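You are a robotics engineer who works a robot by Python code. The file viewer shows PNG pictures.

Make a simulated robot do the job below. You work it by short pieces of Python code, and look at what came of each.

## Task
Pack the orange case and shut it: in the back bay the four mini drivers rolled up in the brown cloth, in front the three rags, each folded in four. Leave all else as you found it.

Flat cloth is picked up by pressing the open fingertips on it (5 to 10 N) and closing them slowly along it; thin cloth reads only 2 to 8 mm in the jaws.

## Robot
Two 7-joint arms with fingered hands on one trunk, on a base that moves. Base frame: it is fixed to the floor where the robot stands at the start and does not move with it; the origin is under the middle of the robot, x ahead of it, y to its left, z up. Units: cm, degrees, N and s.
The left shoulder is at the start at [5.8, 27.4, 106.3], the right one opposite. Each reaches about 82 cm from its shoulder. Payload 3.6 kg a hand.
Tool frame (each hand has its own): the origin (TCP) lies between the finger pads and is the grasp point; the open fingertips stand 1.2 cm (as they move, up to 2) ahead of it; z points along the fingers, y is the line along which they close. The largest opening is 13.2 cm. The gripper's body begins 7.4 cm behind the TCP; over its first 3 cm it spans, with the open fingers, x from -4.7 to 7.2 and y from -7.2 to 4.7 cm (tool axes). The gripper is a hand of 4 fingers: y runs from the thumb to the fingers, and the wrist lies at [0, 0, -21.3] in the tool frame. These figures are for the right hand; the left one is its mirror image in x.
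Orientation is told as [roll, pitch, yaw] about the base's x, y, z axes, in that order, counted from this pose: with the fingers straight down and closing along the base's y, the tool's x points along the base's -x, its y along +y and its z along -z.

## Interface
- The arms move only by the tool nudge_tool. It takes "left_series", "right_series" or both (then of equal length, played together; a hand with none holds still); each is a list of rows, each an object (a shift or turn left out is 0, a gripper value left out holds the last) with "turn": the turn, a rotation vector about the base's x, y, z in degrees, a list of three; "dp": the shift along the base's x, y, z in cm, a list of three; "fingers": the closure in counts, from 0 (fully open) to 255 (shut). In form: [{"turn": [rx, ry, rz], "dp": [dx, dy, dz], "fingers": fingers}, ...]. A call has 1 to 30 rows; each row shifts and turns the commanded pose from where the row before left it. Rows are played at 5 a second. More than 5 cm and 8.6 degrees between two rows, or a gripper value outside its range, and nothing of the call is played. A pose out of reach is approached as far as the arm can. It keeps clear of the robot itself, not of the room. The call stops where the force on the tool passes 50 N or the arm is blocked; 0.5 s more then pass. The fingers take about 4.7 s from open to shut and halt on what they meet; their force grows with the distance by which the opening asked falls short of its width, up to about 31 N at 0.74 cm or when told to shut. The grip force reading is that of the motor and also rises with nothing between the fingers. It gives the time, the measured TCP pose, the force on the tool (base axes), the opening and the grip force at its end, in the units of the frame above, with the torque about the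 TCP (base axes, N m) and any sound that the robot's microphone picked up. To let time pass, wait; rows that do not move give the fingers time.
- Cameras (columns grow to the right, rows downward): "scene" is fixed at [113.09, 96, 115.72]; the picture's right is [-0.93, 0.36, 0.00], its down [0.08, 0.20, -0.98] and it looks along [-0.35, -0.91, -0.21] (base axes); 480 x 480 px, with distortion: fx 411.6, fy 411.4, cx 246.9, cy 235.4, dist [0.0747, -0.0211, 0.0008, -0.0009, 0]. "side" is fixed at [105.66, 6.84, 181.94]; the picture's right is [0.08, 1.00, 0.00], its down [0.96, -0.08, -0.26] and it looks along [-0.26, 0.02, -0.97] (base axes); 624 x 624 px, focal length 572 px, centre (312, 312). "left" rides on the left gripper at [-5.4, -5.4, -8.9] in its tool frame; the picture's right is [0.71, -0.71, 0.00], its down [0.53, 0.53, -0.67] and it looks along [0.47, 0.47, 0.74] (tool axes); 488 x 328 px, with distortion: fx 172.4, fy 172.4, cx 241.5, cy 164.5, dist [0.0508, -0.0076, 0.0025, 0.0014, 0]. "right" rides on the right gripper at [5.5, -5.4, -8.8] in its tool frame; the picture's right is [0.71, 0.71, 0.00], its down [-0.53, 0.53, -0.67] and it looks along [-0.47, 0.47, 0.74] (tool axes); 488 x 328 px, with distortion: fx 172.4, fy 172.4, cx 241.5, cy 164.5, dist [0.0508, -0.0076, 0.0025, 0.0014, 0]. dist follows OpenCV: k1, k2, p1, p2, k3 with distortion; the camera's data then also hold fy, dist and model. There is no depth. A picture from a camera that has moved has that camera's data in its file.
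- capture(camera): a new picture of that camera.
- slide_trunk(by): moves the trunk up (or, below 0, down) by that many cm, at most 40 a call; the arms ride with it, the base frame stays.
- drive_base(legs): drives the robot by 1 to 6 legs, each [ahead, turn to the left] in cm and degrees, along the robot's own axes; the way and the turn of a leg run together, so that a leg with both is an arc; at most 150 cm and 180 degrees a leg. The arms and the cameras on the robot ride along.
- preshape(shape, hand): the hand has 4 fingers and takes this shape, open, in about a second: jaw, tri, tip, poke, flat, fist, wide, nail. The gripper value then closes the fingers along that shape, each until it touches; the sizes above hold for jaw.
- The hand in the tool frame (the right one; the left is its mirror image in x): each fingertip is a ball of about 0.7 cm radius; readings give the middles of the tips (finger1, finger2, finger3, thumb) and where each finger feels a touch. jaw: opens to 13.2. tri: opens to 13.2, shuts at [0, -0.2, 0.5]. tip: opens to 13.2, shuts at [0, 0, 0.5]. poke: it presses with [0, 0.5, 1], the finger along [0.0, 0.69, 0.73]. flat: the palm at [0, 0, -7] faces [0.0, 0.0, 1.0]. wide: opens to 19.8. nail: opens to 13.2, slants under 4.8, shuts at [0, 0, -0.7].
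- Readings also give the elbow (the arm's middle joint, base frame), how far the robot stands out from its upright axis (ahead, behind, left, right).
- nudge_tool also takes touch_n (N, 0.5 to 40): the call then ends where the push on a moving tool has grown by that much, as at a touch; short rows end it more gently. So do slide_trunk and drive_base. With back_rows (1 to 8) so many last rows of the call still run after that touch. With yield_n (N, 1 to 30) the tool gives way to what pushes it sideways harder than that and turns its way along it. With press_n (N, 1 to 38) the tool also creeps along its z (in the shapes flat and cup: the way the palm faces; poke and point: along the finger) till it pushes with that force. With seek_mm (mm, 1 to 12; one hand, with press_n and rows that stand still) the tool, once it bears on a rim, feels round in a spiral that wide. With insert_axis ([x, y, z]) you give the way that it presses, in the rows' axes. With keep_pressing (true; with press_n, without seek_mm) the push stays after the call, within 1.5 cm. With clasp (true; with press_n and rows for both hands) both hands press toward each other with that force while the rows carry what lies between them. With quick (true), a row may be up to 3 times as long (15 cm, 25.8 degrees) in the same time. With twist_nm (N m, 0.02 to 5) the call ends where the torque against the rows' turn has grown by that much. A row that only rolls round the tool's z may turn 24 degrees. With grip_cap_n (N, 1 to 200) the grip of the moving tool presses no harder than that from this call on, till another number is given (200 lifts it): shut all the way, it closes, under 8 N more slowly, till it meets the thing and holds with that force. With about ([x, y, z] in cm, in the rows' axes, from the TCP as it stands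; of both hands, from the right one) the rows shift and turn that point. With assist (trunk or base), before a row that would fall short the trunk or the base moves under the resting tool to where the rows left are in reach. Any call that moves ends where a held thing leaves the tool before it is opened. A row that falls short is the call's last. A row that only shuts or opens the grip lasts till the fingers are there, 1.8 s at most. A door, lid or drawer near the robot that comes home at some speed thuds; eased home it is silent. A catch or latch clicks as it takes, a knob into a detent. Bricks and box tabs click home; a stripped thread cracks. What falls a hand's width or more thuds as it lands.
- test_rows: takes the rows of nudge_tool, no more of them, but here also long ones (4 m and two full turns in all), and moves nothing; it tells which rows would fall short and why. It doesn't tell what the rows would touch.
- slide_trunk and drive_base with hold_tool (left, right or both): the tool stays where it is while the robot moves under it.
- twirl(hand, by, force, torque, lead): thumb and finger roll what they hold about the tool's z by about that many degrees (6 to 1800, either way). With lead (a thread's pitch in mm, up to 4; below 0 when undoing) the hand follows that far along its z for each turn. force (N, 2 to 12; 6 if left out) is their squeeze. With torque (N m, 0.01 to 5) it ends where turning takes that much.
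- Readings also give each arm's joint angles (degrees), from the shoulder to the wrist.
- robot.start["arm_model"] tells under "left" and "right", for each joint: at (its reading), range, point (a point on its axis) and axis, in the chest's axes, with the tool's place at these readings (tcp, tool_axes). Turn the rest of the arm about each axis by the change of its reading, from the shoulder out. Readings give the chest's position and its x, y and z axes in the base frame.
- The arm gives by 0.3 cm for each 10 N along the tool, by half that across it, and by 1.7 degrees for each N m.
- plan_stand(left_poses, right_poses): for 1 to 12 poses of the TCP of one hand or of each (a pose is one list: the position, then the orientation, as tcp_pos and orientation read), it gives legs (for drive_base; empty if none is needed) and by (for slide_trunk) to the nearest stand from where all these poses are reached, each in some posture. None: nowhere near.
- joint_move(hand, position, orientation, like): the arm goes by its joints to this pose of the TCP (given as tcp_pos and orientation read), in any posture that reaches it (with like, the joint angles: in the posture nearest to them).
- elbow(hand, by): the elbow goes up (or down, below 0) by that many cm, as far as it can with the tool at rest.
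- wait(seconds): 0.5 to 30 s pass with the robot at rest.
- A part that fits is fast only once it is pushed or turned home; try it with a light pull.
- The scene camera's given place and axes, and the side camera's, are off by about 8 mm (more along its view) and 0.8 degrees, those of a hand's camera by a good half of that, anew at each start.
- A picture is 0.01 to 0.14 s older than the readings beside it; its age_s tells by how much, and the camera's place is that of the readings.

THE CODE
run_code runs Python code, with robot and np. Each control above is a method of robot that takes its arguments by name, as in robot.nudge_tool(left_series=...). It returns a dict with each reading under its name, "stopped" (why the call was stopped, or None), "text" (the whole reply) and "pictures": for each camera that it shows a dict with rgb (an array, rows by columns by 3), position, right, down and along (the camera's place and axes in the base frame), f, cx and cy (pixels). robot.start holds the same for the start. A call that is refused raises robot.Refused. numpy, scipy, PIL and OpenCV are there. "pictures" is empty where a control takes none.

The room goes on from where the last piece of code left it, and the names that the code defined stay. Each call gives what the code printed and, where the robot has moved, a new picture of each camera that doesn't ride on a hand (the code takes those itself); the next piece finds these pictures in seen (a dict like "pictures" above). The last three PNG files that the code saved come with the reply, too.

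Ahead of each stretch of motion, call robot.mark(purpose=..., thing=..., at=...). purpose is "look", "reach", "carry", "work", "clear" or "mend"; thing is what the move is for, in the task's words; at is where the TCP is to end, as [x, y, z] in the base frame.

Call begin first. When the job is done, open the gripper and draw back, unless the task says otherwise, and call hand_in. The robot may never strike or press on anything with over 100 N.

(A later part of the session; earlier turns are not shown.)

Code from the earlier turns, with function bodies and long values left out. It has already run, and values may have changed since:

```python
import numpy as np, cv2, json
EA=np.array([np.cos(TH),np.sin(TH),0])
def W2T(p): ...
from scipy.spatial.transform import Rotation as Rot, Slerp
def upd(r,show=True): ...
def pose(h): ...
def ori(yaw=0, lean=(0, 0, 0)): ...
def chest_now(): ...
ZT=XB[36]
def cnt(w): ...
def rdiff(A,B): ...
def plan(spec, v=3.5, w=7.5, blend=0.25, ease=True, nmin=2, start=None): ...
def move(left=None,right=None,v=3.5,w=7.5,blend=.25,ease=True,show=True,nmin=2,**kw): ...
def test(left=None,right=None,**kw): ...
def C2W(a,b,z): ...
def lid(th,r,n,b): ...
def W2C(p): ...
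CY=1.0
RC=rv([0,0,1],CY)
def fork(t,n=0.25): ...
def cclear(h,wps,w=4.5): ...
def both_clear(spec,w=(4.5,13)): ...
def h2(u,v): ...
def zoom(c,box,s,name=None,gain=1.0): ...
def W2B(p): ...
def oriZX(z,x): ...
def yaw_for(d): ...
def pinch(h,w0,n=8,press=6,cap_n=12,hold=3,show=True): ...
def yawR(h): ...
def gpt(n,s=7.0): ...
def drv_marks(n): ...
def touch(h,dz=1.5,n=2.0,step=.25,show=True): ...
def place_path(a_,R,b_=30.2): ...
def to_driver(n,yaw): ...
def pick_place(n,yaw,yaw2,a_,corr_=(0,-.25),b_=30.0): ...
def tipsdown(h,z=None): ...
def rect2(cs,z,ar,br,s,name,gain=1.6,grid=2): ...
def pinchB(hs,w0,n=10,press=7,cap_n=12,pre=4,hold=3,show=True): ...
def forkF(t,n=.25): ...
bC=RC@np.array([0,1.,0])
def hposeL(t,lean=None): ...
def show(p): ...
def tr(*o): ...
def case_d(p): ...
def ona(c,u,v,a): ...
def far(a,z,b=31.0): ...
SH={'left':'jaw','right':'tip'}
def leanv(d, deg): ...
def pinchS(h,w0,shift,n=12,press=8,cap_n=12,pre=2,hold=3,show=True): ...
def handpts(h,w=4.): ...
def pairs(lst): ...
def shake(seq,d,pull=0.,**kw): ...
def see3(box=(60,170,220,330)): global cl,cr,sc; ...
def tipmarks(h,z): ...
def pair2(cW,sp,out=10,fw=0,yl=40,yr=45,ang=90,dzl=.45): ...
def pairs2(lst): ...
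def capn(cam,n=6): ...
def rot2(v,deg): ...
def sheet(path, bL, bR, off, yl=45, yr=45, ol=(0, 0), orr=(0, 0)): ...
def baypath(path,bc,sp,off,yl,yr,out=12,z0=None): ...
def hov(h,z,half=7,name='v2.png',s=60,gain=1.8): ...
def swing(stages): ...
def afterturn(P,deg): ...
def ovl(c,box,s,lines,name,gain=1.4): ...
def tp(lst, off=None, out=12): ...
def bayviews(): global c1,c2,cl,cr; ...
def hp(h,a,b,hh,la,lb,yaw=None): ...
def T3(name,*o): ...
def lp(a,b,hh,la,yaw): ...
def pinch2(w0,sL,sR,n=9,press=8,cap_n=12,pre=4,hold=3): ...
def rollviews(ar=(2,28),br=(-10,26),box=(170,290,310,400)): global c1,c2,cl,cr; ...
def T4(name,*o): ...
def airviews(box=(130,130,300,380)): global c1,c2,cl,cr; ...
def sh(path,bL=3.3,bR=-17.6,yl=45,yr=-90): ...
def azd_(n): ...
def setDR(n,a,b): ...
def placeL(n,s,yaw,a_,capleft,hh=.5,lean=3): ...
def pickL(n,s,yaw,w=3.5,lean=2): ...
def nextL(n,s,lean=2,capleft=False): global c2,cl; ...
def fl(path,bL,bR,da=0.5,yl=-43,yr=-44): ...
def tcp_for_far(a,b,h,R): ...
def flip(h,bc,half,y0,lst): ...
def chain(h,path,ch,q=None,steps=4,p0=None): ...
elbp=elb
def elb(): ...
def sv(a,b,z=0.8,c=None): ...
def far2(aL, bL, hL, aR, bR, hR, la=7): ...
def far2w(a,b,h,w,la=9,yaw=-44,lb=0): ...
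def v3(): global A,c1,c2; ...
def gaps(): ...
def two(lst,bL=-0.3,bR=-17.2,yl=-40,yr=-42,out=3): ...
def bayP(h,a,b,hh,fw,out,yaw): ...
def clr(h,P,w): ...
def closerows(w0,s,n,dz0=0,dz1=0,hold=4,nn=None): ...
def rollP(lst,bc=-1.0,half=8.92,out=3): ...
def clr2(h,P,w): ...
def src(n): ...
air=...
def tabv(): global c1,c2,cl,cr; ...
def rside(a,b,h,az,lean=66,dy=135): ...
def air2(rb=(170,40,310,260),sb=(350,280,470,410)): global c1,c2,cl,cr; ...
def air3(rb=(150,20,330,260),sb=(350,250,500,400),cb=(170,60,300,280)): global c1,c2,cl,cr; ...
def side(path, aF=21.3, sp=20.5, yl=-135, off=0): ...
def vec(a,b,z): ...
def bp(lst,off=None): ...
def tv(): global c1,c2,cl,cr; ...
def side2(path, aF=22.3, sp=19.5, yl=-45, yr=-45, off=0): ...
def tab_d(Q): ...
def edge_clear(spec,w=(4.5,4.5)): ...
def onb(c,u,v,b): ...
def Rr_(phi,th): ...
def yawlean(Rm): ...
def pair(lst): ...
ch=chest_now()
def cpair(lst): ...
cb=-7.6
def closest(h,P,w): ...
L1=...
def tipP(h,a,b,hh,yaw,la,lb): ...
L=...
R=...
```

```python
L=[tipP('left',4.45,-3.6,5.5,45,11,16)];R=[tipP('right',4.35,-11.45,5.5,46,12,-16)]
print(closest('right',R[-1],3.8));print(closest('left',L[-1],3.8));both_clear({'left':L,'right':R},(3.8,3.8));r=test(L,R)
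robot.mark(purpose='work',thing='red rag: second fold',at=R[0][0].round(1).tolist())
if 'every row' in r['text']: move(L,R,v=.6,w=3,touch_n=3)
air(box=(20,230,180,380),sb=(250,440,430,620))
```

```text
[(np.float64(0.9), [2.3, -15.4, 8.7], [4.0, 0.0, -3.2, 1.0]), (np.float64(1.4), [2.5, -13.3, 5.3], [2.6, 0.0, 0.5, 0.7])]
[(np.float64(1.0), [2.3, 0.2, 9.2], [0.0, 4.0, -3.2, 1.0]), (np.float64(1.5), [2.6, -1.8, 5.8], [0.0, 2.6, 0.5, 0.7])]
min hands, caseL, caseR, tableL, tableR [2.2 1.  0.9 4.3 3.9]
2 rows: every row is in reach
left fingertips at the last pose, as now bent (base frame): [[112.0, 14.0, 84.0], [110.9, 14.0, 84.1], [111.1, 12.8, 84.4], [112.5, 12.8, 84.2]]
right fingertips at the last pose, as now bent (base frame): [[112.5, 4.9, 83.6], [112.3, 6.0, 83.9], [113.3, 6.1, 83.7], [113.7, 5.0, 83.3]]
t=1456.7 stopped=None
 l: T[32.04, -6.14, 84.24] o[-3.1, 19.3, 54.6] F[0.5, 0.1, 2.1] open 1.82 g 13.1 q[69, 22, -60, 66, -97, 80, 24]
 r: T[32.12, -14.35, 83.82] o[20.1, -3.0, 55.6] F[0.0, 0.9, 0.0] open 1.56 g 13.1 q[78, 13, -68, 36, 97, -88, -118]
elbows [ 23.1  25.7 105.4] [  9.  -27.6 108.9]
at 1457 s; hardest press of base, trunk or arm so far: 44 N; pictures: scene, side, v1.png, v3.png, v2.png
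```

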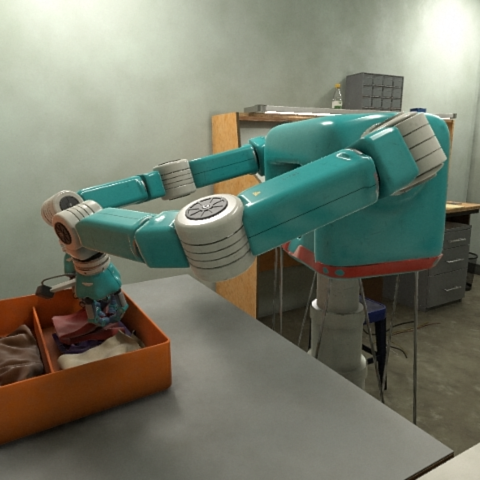

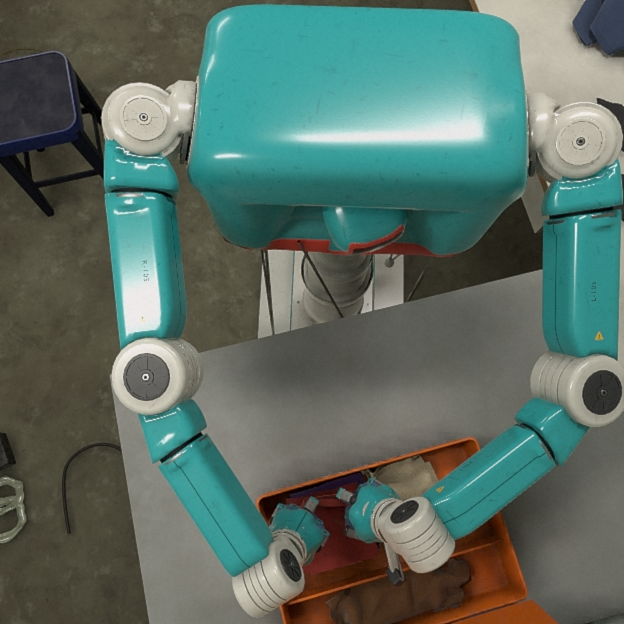

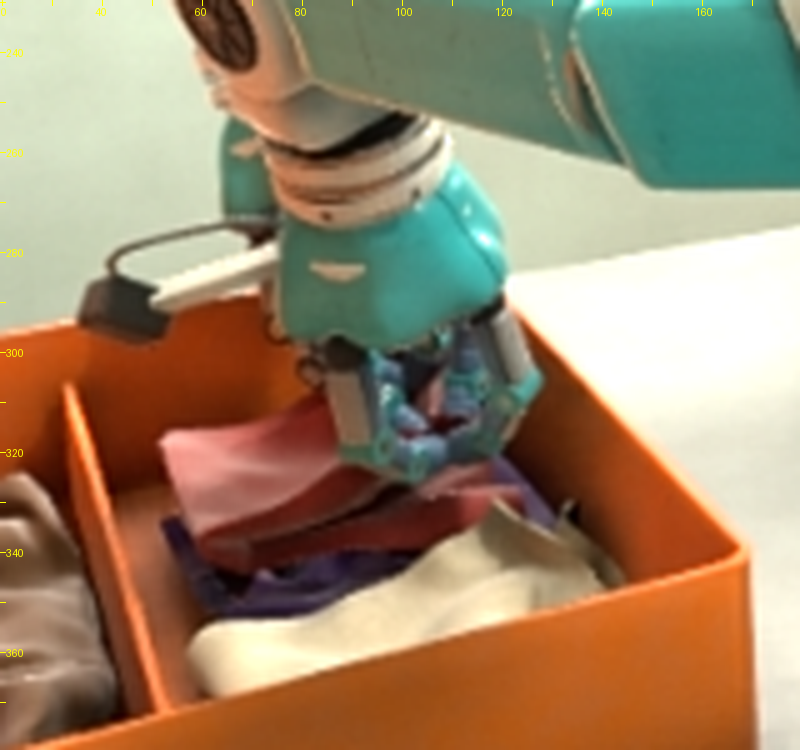

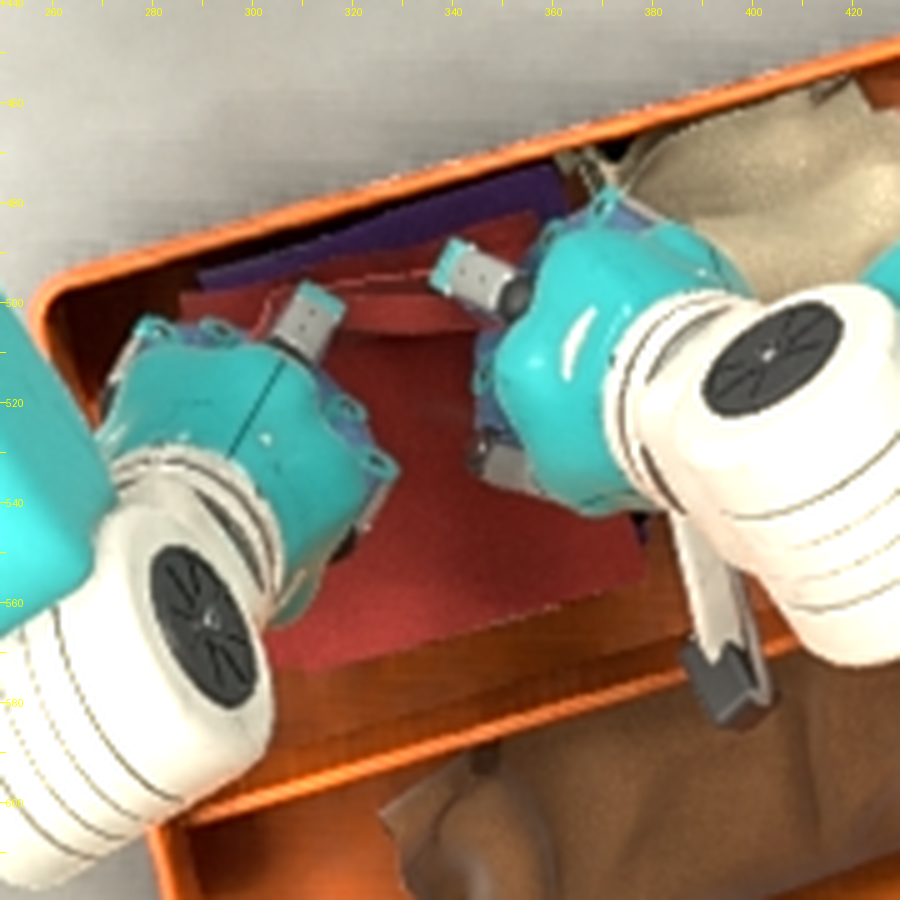

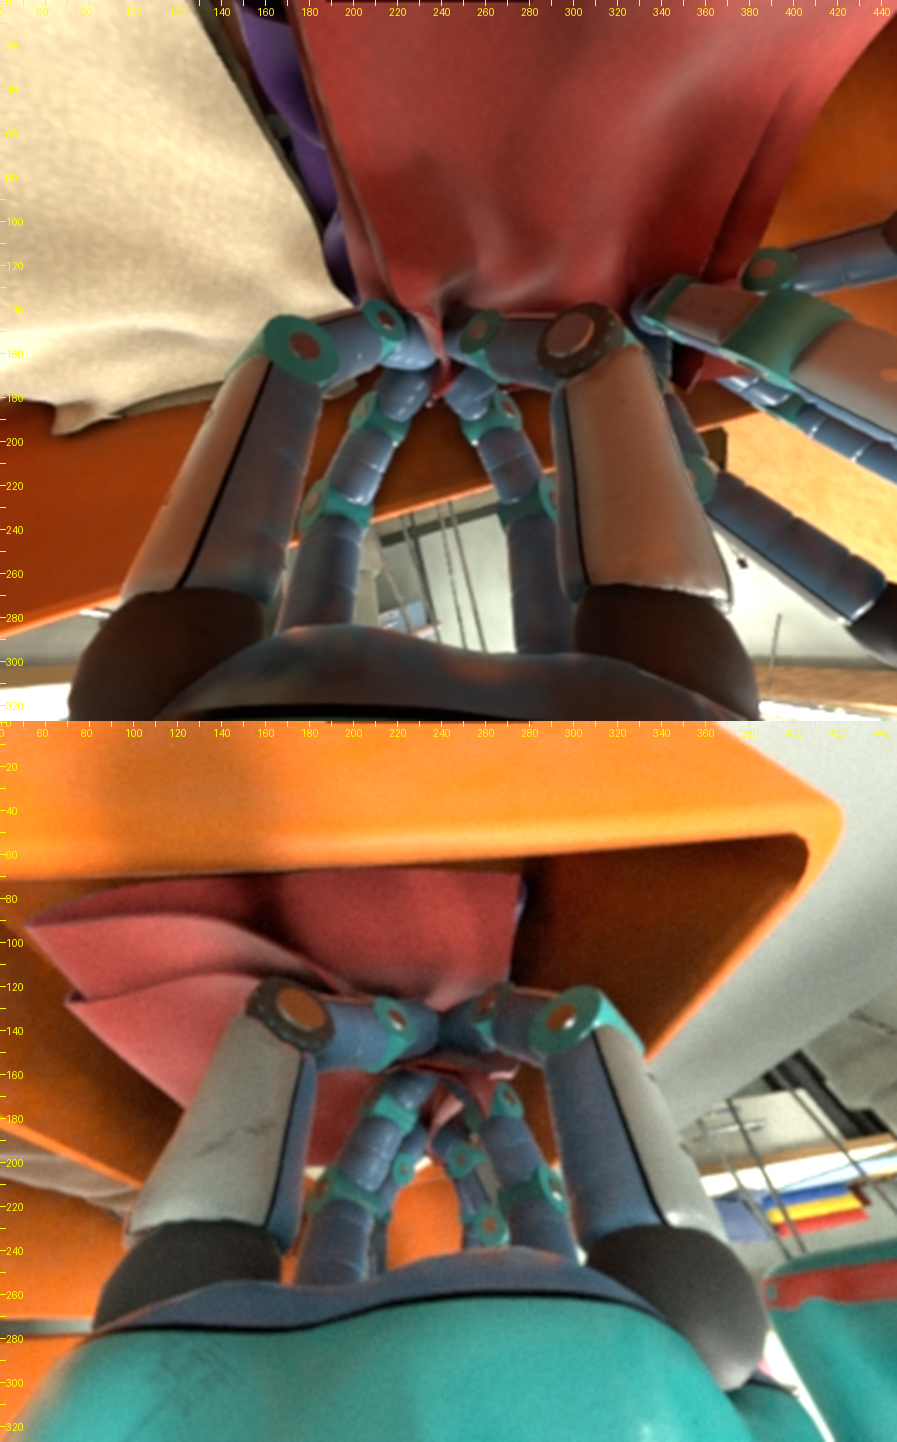

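```python
robot.mark(purpose='clear',thing='red rag',at=pose('right')[0].round(1).tolist())
rows=[{'fingers':cnt(w)} for w in np.linspace(1.0,4.0,7)]+[{'dp':[0,0,0]}]
upd(robot.nudge_tool(left_series=rows,right_series=rows))
air(box=(20,230,180,380),sb=(250,440,430,620))
```

```text
t=1459.6 stopped=None
 l: T[32.02, -6.13, 84.24] o[-3.1, 19.3, 54.6] F[0.4, 0.3, 2.3] open 3.91 g 0.1 q[69, 21, -60, 66, -97, 80, 24]
 r: T[32.12, -14.34, 83.82] o[20.1, -3.1, 55.6] F[-0.1, 0.5, 0.0] open 3.84 g 0.1 q[78, 13, -68, 36, 97, -88, -118]
  left_mean force: [0.43, 0.4, 2.13]
  right_mean force: [-0.05, 0.58, 0.04]
elbows [ 23.1  25.6 105.4] [  9.  -27.6 108.9]
at 1460 s; hardest press of base, trunk or arm so far: 44 N; pictures: scene, side, v1.png, v3.png, v2.png
```

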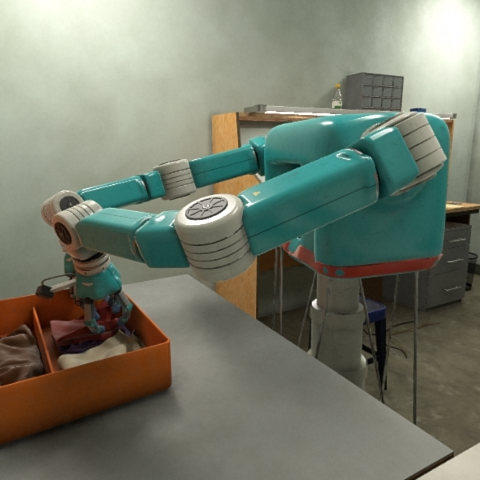

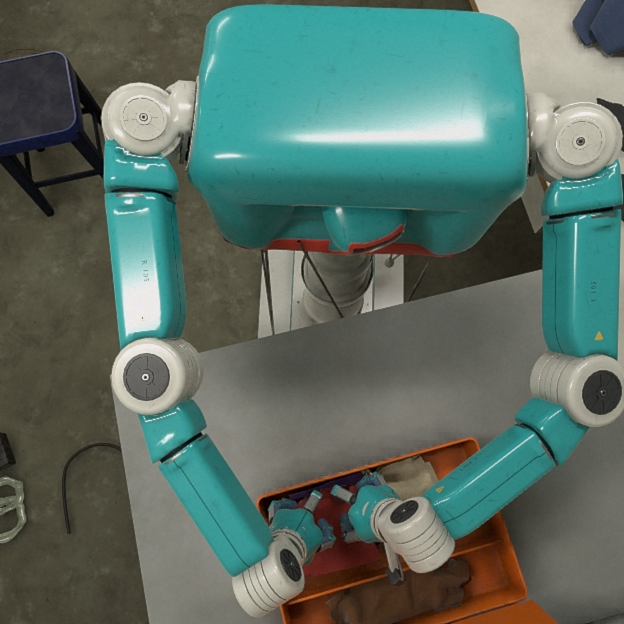

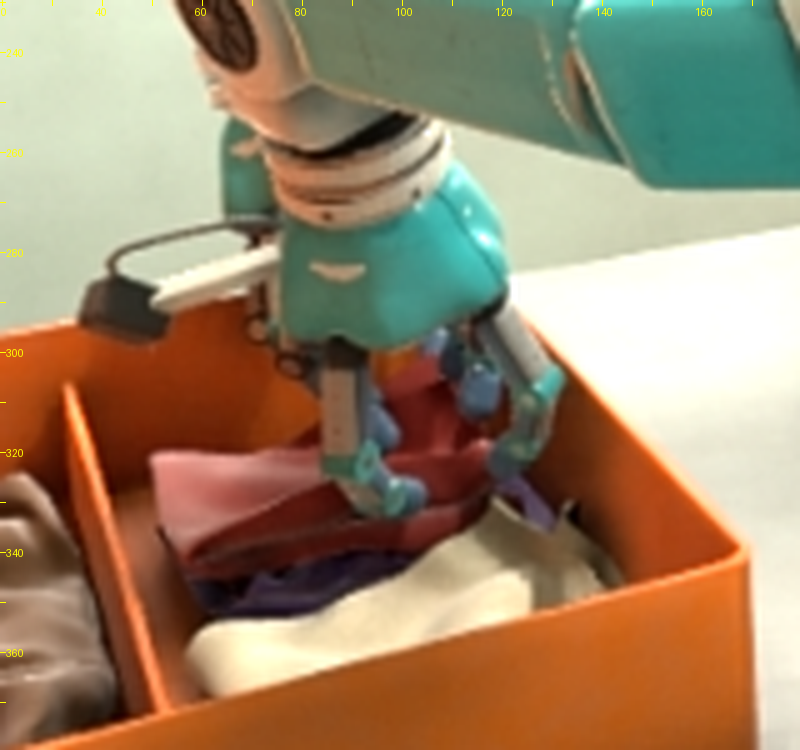

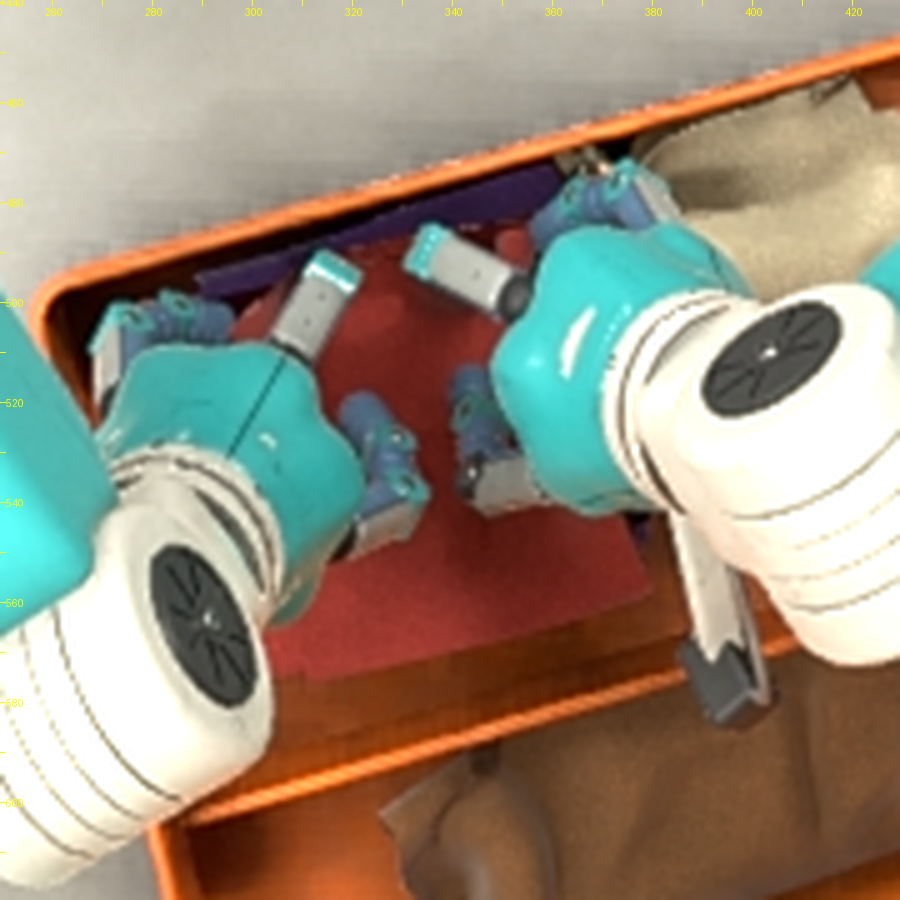

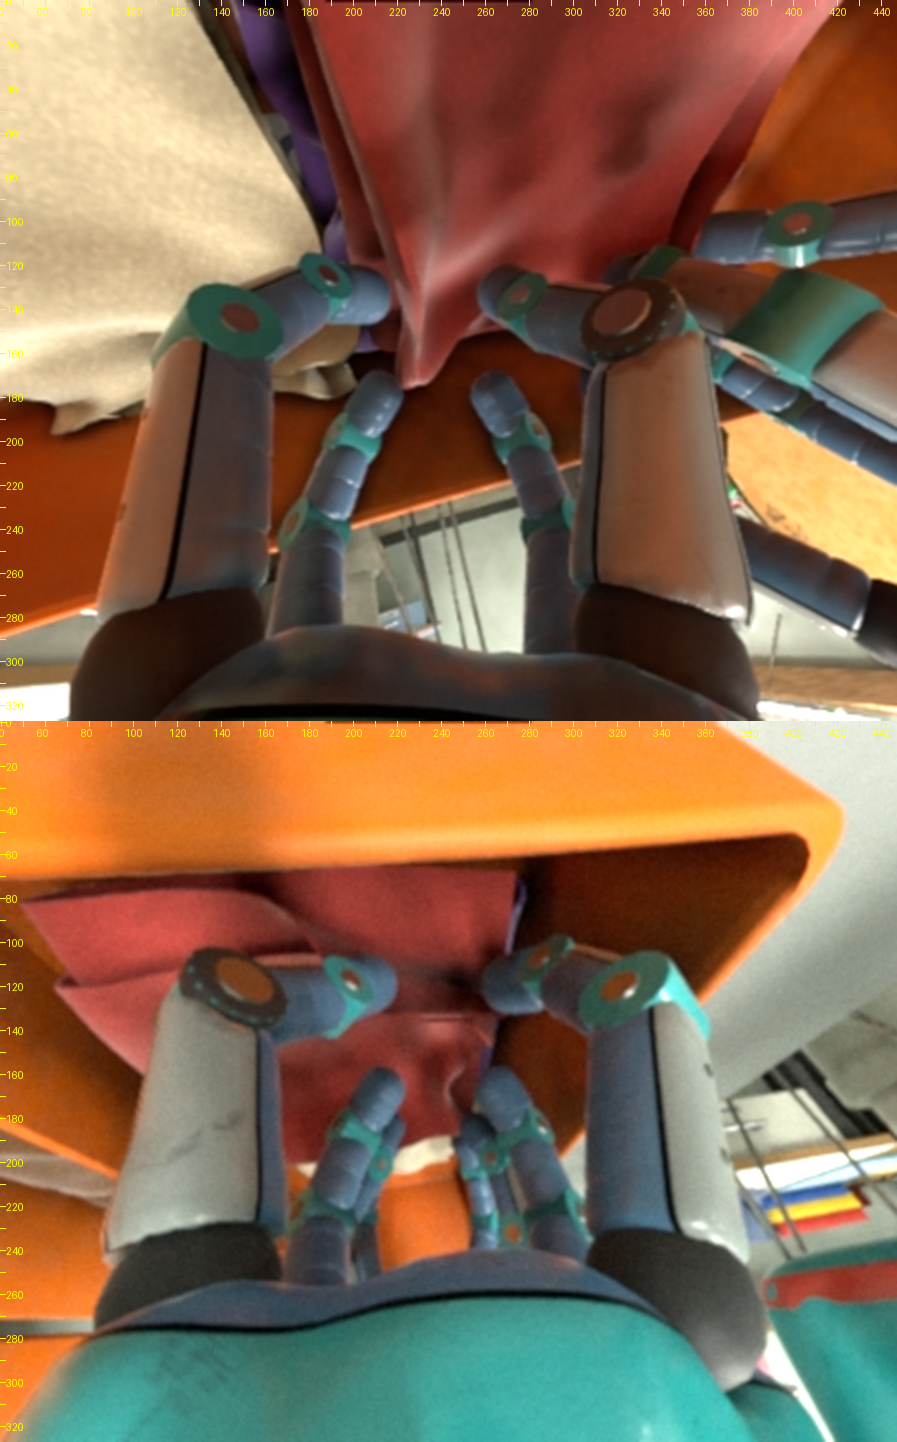

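```python
L=[tipP('left',4.6,-2.9,6.4,45,10,16),tipP('left',5,-1.6,8.8,45,7,15),tipP('left',6,.5,12.5,45,3,12)]
R=[tipP('right',4.5,-12.1,6.4,46,11,-15),tipP('right',4.9,-13.3,8.6,46,7,-15),tipP('right',6,-15,12.5,45,0,-14)]
both_clear({'left':L,'right':R},(3.9,3.9));r=test(L,R)
robot.mark(purpose='clear',thing='red rag',at=R[-1][0].round(1).tolist())
if 'every row' in r['text']: move(L,R,v=.9,w=3)
air(box=(20,230,180,380),sb=(250,440,430,620))
```

```text
min hands, caseL, caseR, tableL, tableR [2.9 1.3 1.1 4.9 4.5]
5 rows: every row is in reach
left fingertips at the last pose, as now bent (base frame): [[113.9, 19.8, 90.3], [110.3, 19.1, 90.5], [110.9, 15.6, 91.3], [114.6, 16.2, 91.1]]
right fingertips at the last pose, as now bent (base frame): [[113.6, 0.4, 89.8], [112.9, 4.0, 90.8], [116.6, 4.6, 90.9], [117.2, 1.0, 89.9]]
t=1462.5 stopped=None
 l: T[33.47, -2.05, 91.23] o[-6.2, 11.1, 54.3] F[0.7, 0.5, 2.1] open 3.91 g 0.0 q[72, 31, -58, 80, -100, 87, 31]
 r: T[33.69, -17.69, 90.93] o[9.4, -10.3, 54.5] F[-0.2, 0.6, 0.0] open 3.84 g 0.1 q[81, 29, -68, 61, 94, -81, -106]
elbows [ 24.7  29.5 109.1] [  7.4 -35.4 112.8]
at 1462 s; hardest press of base, trunk or arm so far: 44 N; pictures: scene, side, v1.png, v3.png, v2.png
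```

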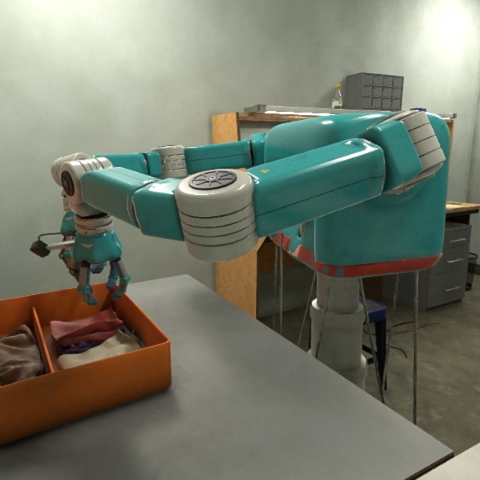

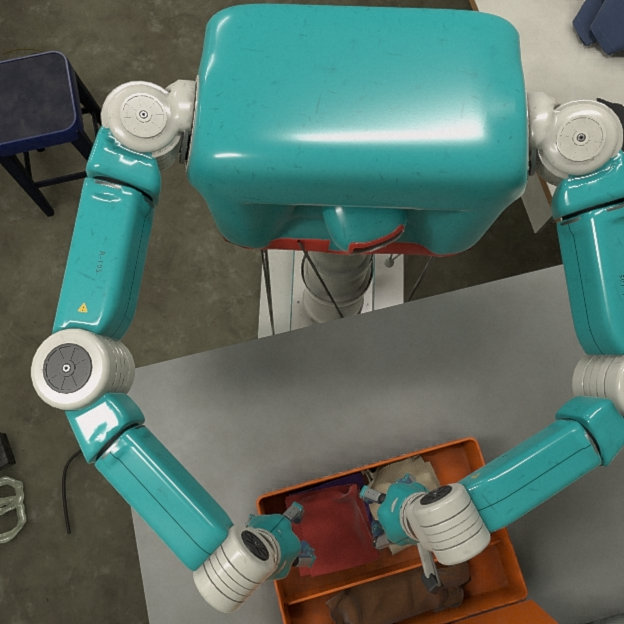

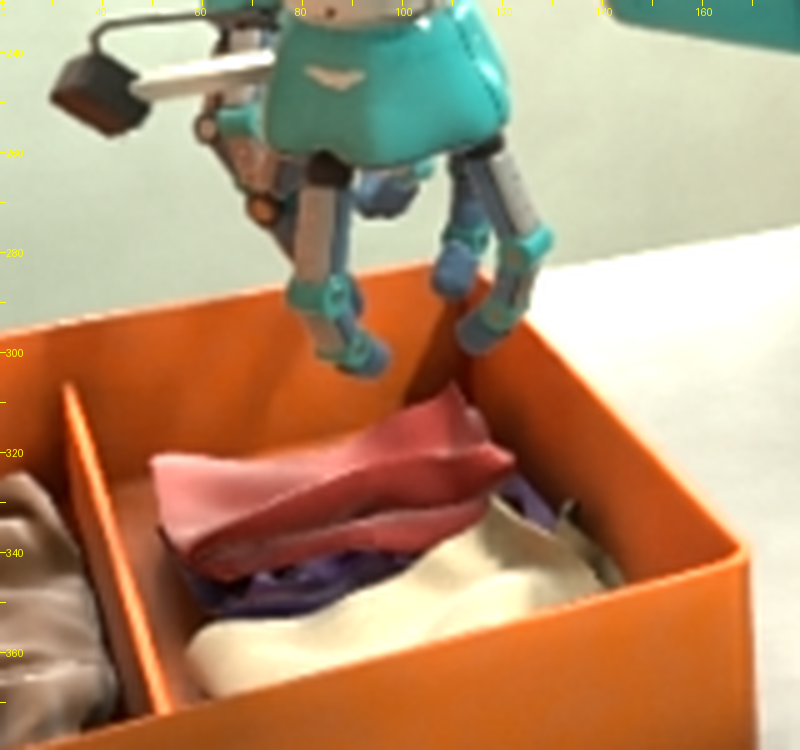

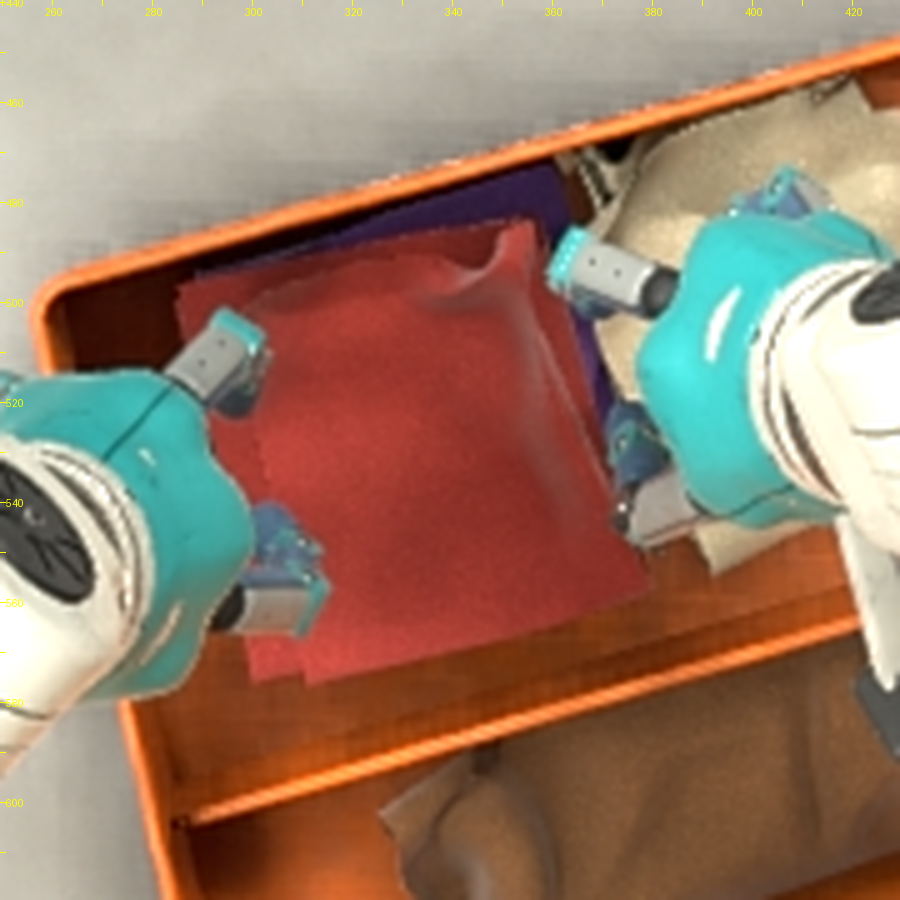

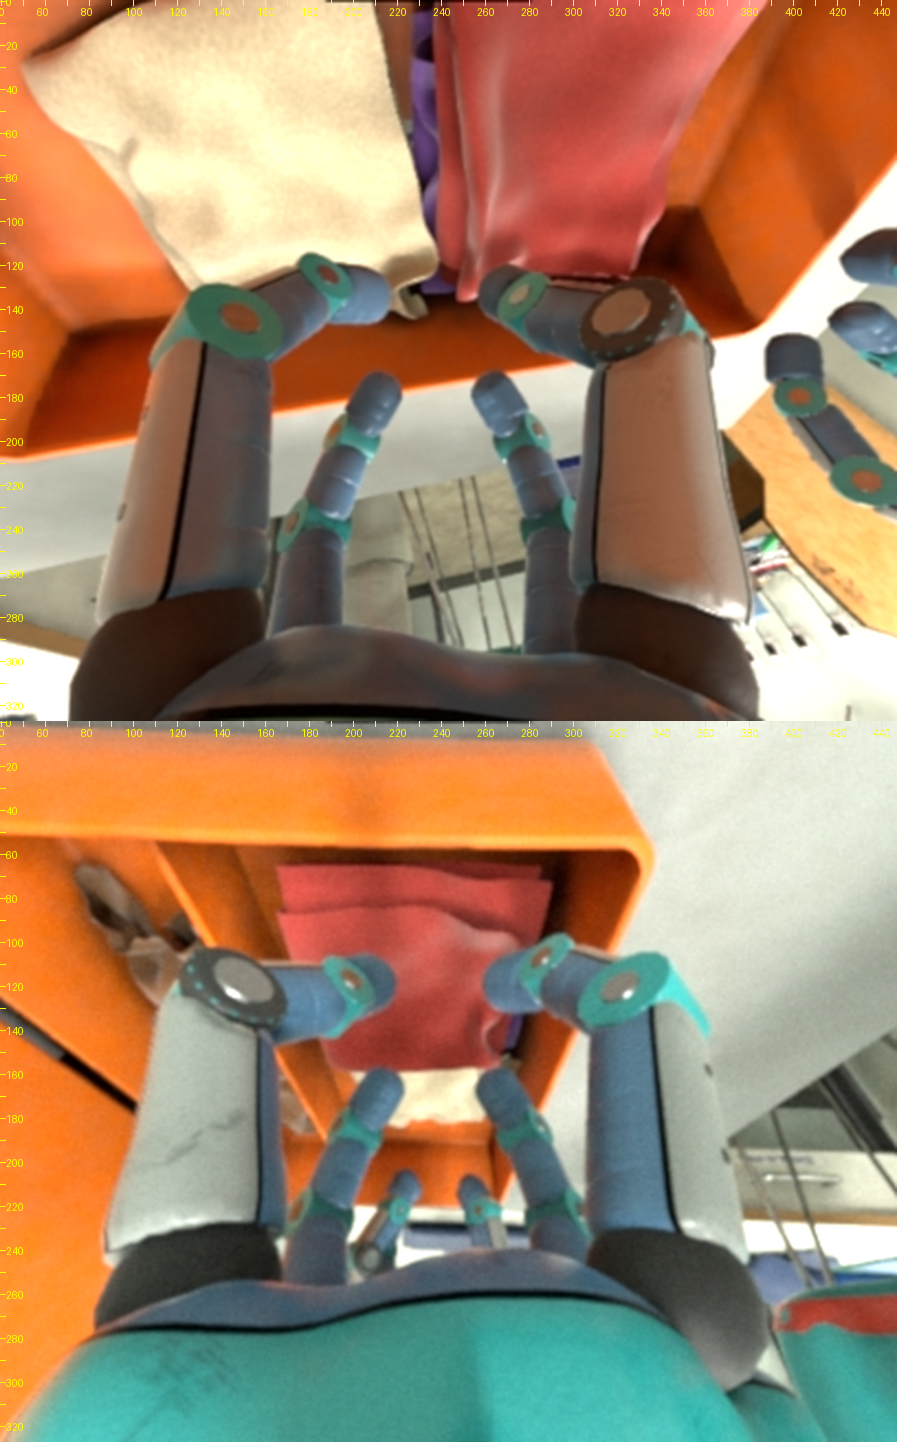

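```python
cr=capn('right',10);c2=capn('side',10);c1=capn('scene',10);cl=capn('left',8)
zoom(cr,(150,45,310,175),6.5,'v1.png',1.5);zoom(c2,(275,465,395,590),8,'v2.png',1.9);zoom(cl,(200,0,400,150),5,'v3.png',1.3)
T3('near crease corner',(c2,353.5,484),(c1,122.5,321.5),(cl,249,135))
T3('near right top',(c2,285,496.5),(c1,110.5,306),(cr,287,73))
T3('far right inner',(c2,299,575.5),(cr,167,65))
T3('far right outer',(c2,310.5,576.5),(cr,167,86),(c1,50.5,321))
T3('far left',(c2,379,558),(c1,57,341))
```

```text
near crease corner [ 1.8  -2.48 82.42] h 4.07 [0.15, 0.08, 0.18]
near right top [  1.31 -14.64  81.16] h 2.81 [0.64, 0.35, 0.55]
far right inner [ 13.5  -14.99  79.82] h 1.47 [0.03, 0.03]
far right outer [ 13.74 -13.36  81.18] h 2.83 [0.25, 0.22, 0.18]
far left [13.85 -1.7  81.74] h 3.39 [0.09, 0.09]
at 1462 s; hardest press of base, trunk or arm so far: 44 N; pictures: v1.png, v2.png, v3.png
```

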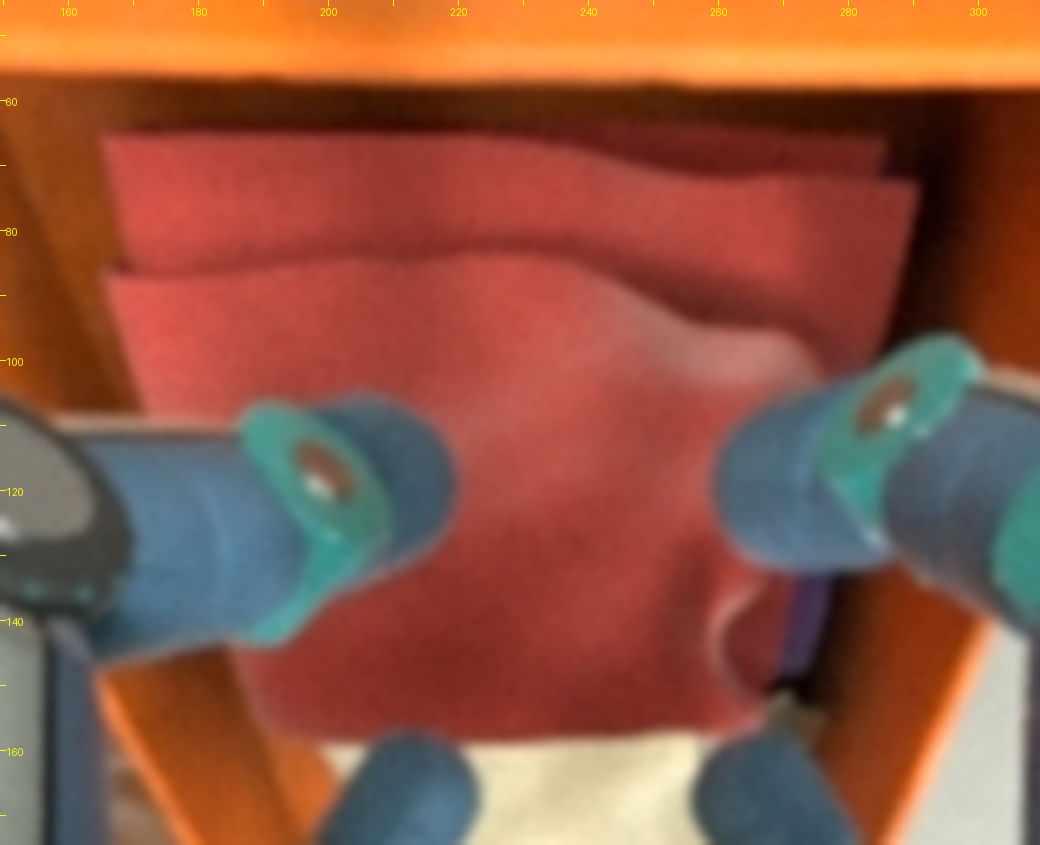

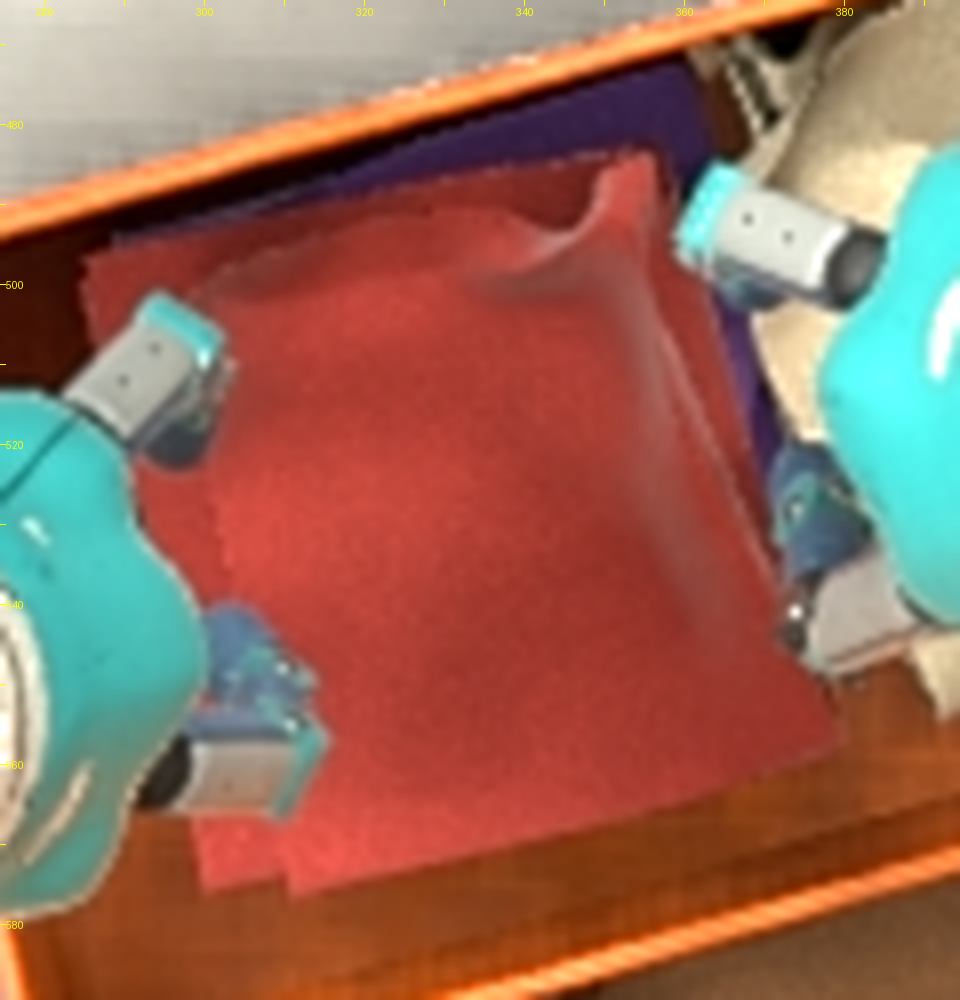

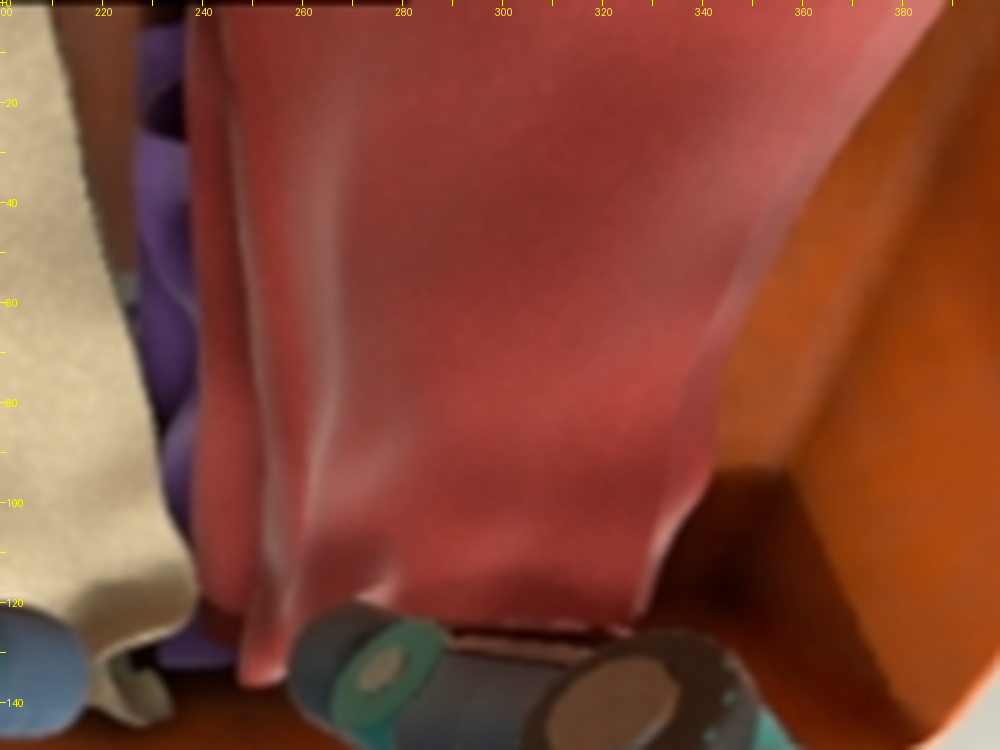

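```python
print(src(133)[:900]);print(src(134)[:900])
ch=chest_now()
def radial(t): return RC@np.array([-np.cos(np.radians(t)),0,np.sin(np.radians(t))])
pF,RF=forkF(95.5);SB2=(pF+4.6*bC+3.6*radial(95.5),RF)
print('standby',(W2T(SB2[0])-[0,0,ZT]).round(1),yawlean(RF),np.linalg.norm(rdiff(pose('left')[1],RF)))
p0,Rl0=pose('left');S=Slerp([0,1],Rot.from_matrix([Rl0,RF]))
L=[(C2W(8,7,ZT+20),S(.3).as_matrix()),(C2W(14,18,ZT+29),S(.65).as_matrix()),(C2W(21,23,ZT+34),S(.92).as_matrix()),SB2]
for q,e1,e2,_ in chain('left',L+[forkF(t) for t in(95.5,80,65,50,37)],ch,p0=pose('left')): print(q.round(0),round(e1,1),round(e2,1),elbp('left',q,ch))
r=test(L+[forkF(t) for t in(95.5,80,65,50,37)])
def hposeJ(t,lean=None,up=0):
    lean=np.interp(t,[2,32],[4,10]) if lean is None else lean
    R=ori(-45+CY,leanv((-1,-.3),lean));return (lid(t,21.8,3.8,0.2)-.3*EA+(0.65-up)*R[:,2],R)
Rp=[(C2W(1,-14,ZT+19),ori(10,leanv((-.3,-1),12))),(C2W(-6,-8,ZT+26),ori(-44,leanv((-.3,-1),8))),hposeJ(32,up=5),hposeJ(32),hposeJ(17),hposeJ(2)]
for q,e1,e2,_ in chain('right',Rp,ch,p0=pose('right')): print(q.round(0),round(e1,1),round(e2,1),elbp('right',q,ch))
r=test(None,Rp)
```

```text
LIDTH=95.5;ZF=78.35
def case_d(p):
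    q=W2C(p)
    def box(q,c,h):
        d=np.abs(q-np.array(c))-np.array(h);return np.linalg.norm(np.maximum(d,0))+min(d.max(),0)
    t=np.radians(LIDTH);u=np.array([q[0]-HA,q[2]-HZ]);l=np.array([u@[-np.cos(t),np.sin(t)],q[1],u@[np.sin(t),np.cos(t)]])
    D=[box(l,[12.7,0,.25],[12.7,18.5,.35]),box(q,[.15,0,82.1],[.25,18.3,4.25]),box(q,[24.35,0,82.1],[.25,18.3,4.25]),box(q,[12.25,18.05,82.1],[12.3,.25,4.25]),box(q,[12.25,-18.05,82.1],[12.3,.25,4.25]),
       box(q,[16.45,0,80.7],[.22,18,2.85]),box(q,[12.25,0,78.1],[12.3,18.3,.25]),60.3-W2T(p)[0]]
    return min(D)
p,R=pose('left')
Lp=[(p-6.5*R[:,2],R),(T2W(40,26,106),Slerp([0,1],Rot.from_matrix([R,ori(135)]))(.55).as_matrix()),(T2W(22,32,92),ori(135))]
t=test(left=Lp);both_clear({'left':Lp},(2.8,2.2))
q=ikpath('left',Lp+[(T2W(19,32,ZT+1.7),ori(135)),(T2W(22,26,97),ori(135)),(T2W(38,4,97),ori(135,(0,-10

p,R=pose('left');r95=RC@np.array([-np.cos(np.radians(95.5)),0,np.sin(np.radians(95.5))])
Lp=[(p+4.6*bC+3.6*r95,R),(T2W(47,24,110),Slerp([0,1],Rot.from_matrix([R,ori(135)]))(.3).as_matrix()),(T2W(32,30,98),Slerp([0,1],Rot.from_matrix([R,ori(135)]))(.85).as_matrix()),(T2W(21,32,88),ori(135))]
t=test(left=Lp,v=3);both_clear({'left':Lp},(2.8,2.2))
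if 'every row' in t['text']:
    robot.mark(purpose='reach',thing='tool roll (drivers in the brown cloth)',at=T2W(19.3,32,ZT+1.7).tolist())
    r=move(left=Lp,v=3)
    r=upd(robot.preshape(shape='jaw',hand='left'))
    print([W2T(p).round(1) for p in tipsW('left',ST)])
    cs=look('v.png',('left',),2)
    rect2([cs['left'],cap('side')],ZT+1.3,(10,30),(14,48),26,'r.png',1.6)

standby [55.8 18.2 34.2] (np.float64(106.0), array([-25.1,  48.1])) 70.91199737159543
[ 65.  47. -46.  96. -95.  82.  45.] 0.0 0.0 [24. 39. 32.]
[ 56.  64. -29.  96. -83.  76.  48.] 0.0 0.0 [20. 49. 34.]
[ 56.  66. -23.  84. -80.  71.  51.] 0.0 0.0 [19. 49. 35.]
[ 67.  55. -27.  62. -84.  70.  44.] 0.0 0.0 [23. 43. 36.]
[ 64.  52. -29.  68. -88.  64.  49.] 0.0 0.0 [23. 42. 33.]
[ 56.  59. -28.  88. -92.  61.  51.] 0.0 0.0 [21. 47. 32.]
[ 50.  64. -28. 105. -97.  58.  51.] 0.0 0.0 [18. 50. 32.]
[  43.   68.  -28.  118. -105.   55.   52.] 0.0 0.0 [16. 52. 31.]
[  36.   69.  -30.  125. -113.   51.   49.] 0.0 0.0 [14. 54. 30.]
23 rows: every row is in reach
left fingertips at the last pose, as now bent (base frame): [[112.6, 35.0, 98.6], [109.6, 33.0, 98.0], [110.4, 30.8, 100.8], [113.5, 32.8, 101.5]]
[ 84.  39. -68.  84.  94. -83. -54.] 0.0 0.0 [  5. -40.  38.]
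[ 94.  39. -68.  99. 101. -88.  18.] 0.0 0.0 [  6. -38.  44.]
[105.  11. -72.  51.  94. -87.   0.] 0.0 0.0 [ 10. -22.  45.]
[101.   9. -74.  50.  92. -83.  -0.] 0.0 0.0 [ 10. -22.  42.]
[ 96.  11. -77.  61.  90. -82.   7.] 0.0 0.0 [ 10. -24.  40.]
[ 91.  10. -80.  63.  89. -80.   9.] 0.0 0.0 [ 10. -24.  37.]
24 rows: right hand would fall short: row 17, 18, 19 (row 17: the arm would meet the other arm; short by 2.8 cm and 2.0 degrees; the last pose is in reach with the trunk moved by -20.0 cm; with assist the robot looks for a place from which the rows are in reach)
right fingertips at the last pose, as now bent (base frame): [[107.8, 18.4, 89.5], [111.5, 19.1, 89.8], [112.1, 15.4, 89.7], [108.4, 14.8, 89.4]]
at 1462 s; hardest press of base, trunk or arm so far: 44 N; pictures: scene, side
```

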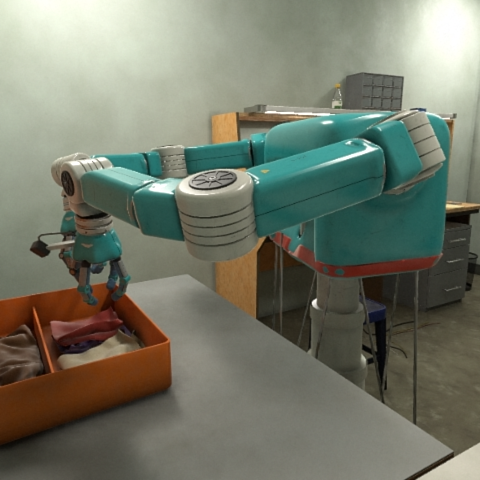

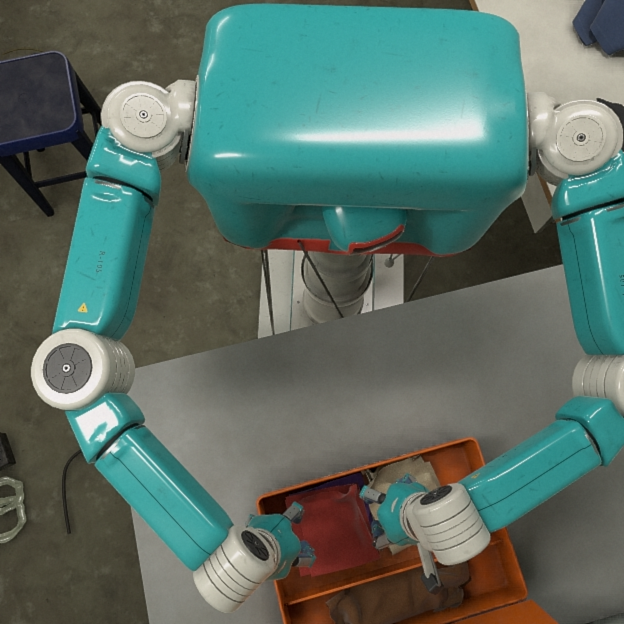

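```python
SH['left']='tip'
L=[(C2W(7,6,ZT+19),S(.3).as_matrix(),3.0),(C2W(13,18,ZT+29),S(.65).as_matrix()),(C2W(21,23,ZT+34),S(.92).as_matrix()),SB2]
R=[(C2W(3.5,-15,ZT+17),ori(25,leanv((-.1,-1),13))),(C2W(-1.5,-13,ZT+22),ori(-10,leanv((-.2,-1),10))),(C2W(-5,-10,ZT+25),ori(-35,leanv((-.3,-1),8))),(C2W(-6,-8,ZT+26),ori(-44,leanv((-.3,-1),8)))]
both_clear({'left':[(None,None)],'right':[(None,None)]},(13.2,3.9))
both_clear({'left':L[:2],'right':R[:2]},(13.2,3.9));both_clear({'left':L,'right':R},(3.0,3.9));r=test(L,R)
rows=plan({'left':L,'right':R},v=2.4,w=6);print(len(rows['left_series']))
P=list(pose('left'));out=[]
for k,rw in enumerate(rows['left_series']):
    P[0]=P[0]+rw['dp'];P[1]=Rot.from_rotvec(np.radians(rw['turn'])).as_matrix()@P[1];w=max(3,13.2-2.8*.2*k)
    out.append((round(w,1),closest('left',P,w)[0][0]))
print(np.array(out).T)
SH['left']='jaw'
```

```text
min hands, caseL, caseR, tableL, tableR [ 6.6  2.9  3.1 11.3 11.4]
min hands, caseL, caseR, tableL, tableR [ 6.6  3.3  3.4 11.6 11.7]
min hands, caseL, caseR, tableL, tableR [ 6.6  0.4  3.4 11.6 11.7]
16 rows: every row is in reach
left fingertips at the last pose, as now bent (base frame): [[131.1, 42.5, 109.8], [129.3, 39.7, 111.4], [132.0, 39.5, 113.9], [133.8, 42.4, 112.3]]
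right fingertips at the last pose, as now bent (base frame): [[100.0, 8.8, 103.4], [103.7, 9.5, 103.7], [104.3, 5.7, 103.2], [100.6, 5.2, 102.9]]
21
[[13.2 12.6 12.1 11.5 11.  10.4  9.8  9.3  8.7  8.2  7.6  7.   6.5  5.9
   5.4  4.8  4.2  3.7  3.1  3.   3. ]
 [ 3.3  4.2  5.6  7.1  7.8  8.3  9.   8.7  8.9  9.6  9.7  9.   7.7  6.6
   5.8  5.3  4.4  3.2  2.4  1.   0.4]]
at 1462 s; hardest press of base, trunk or arm so far: 44 N; pictures: scene, side
```

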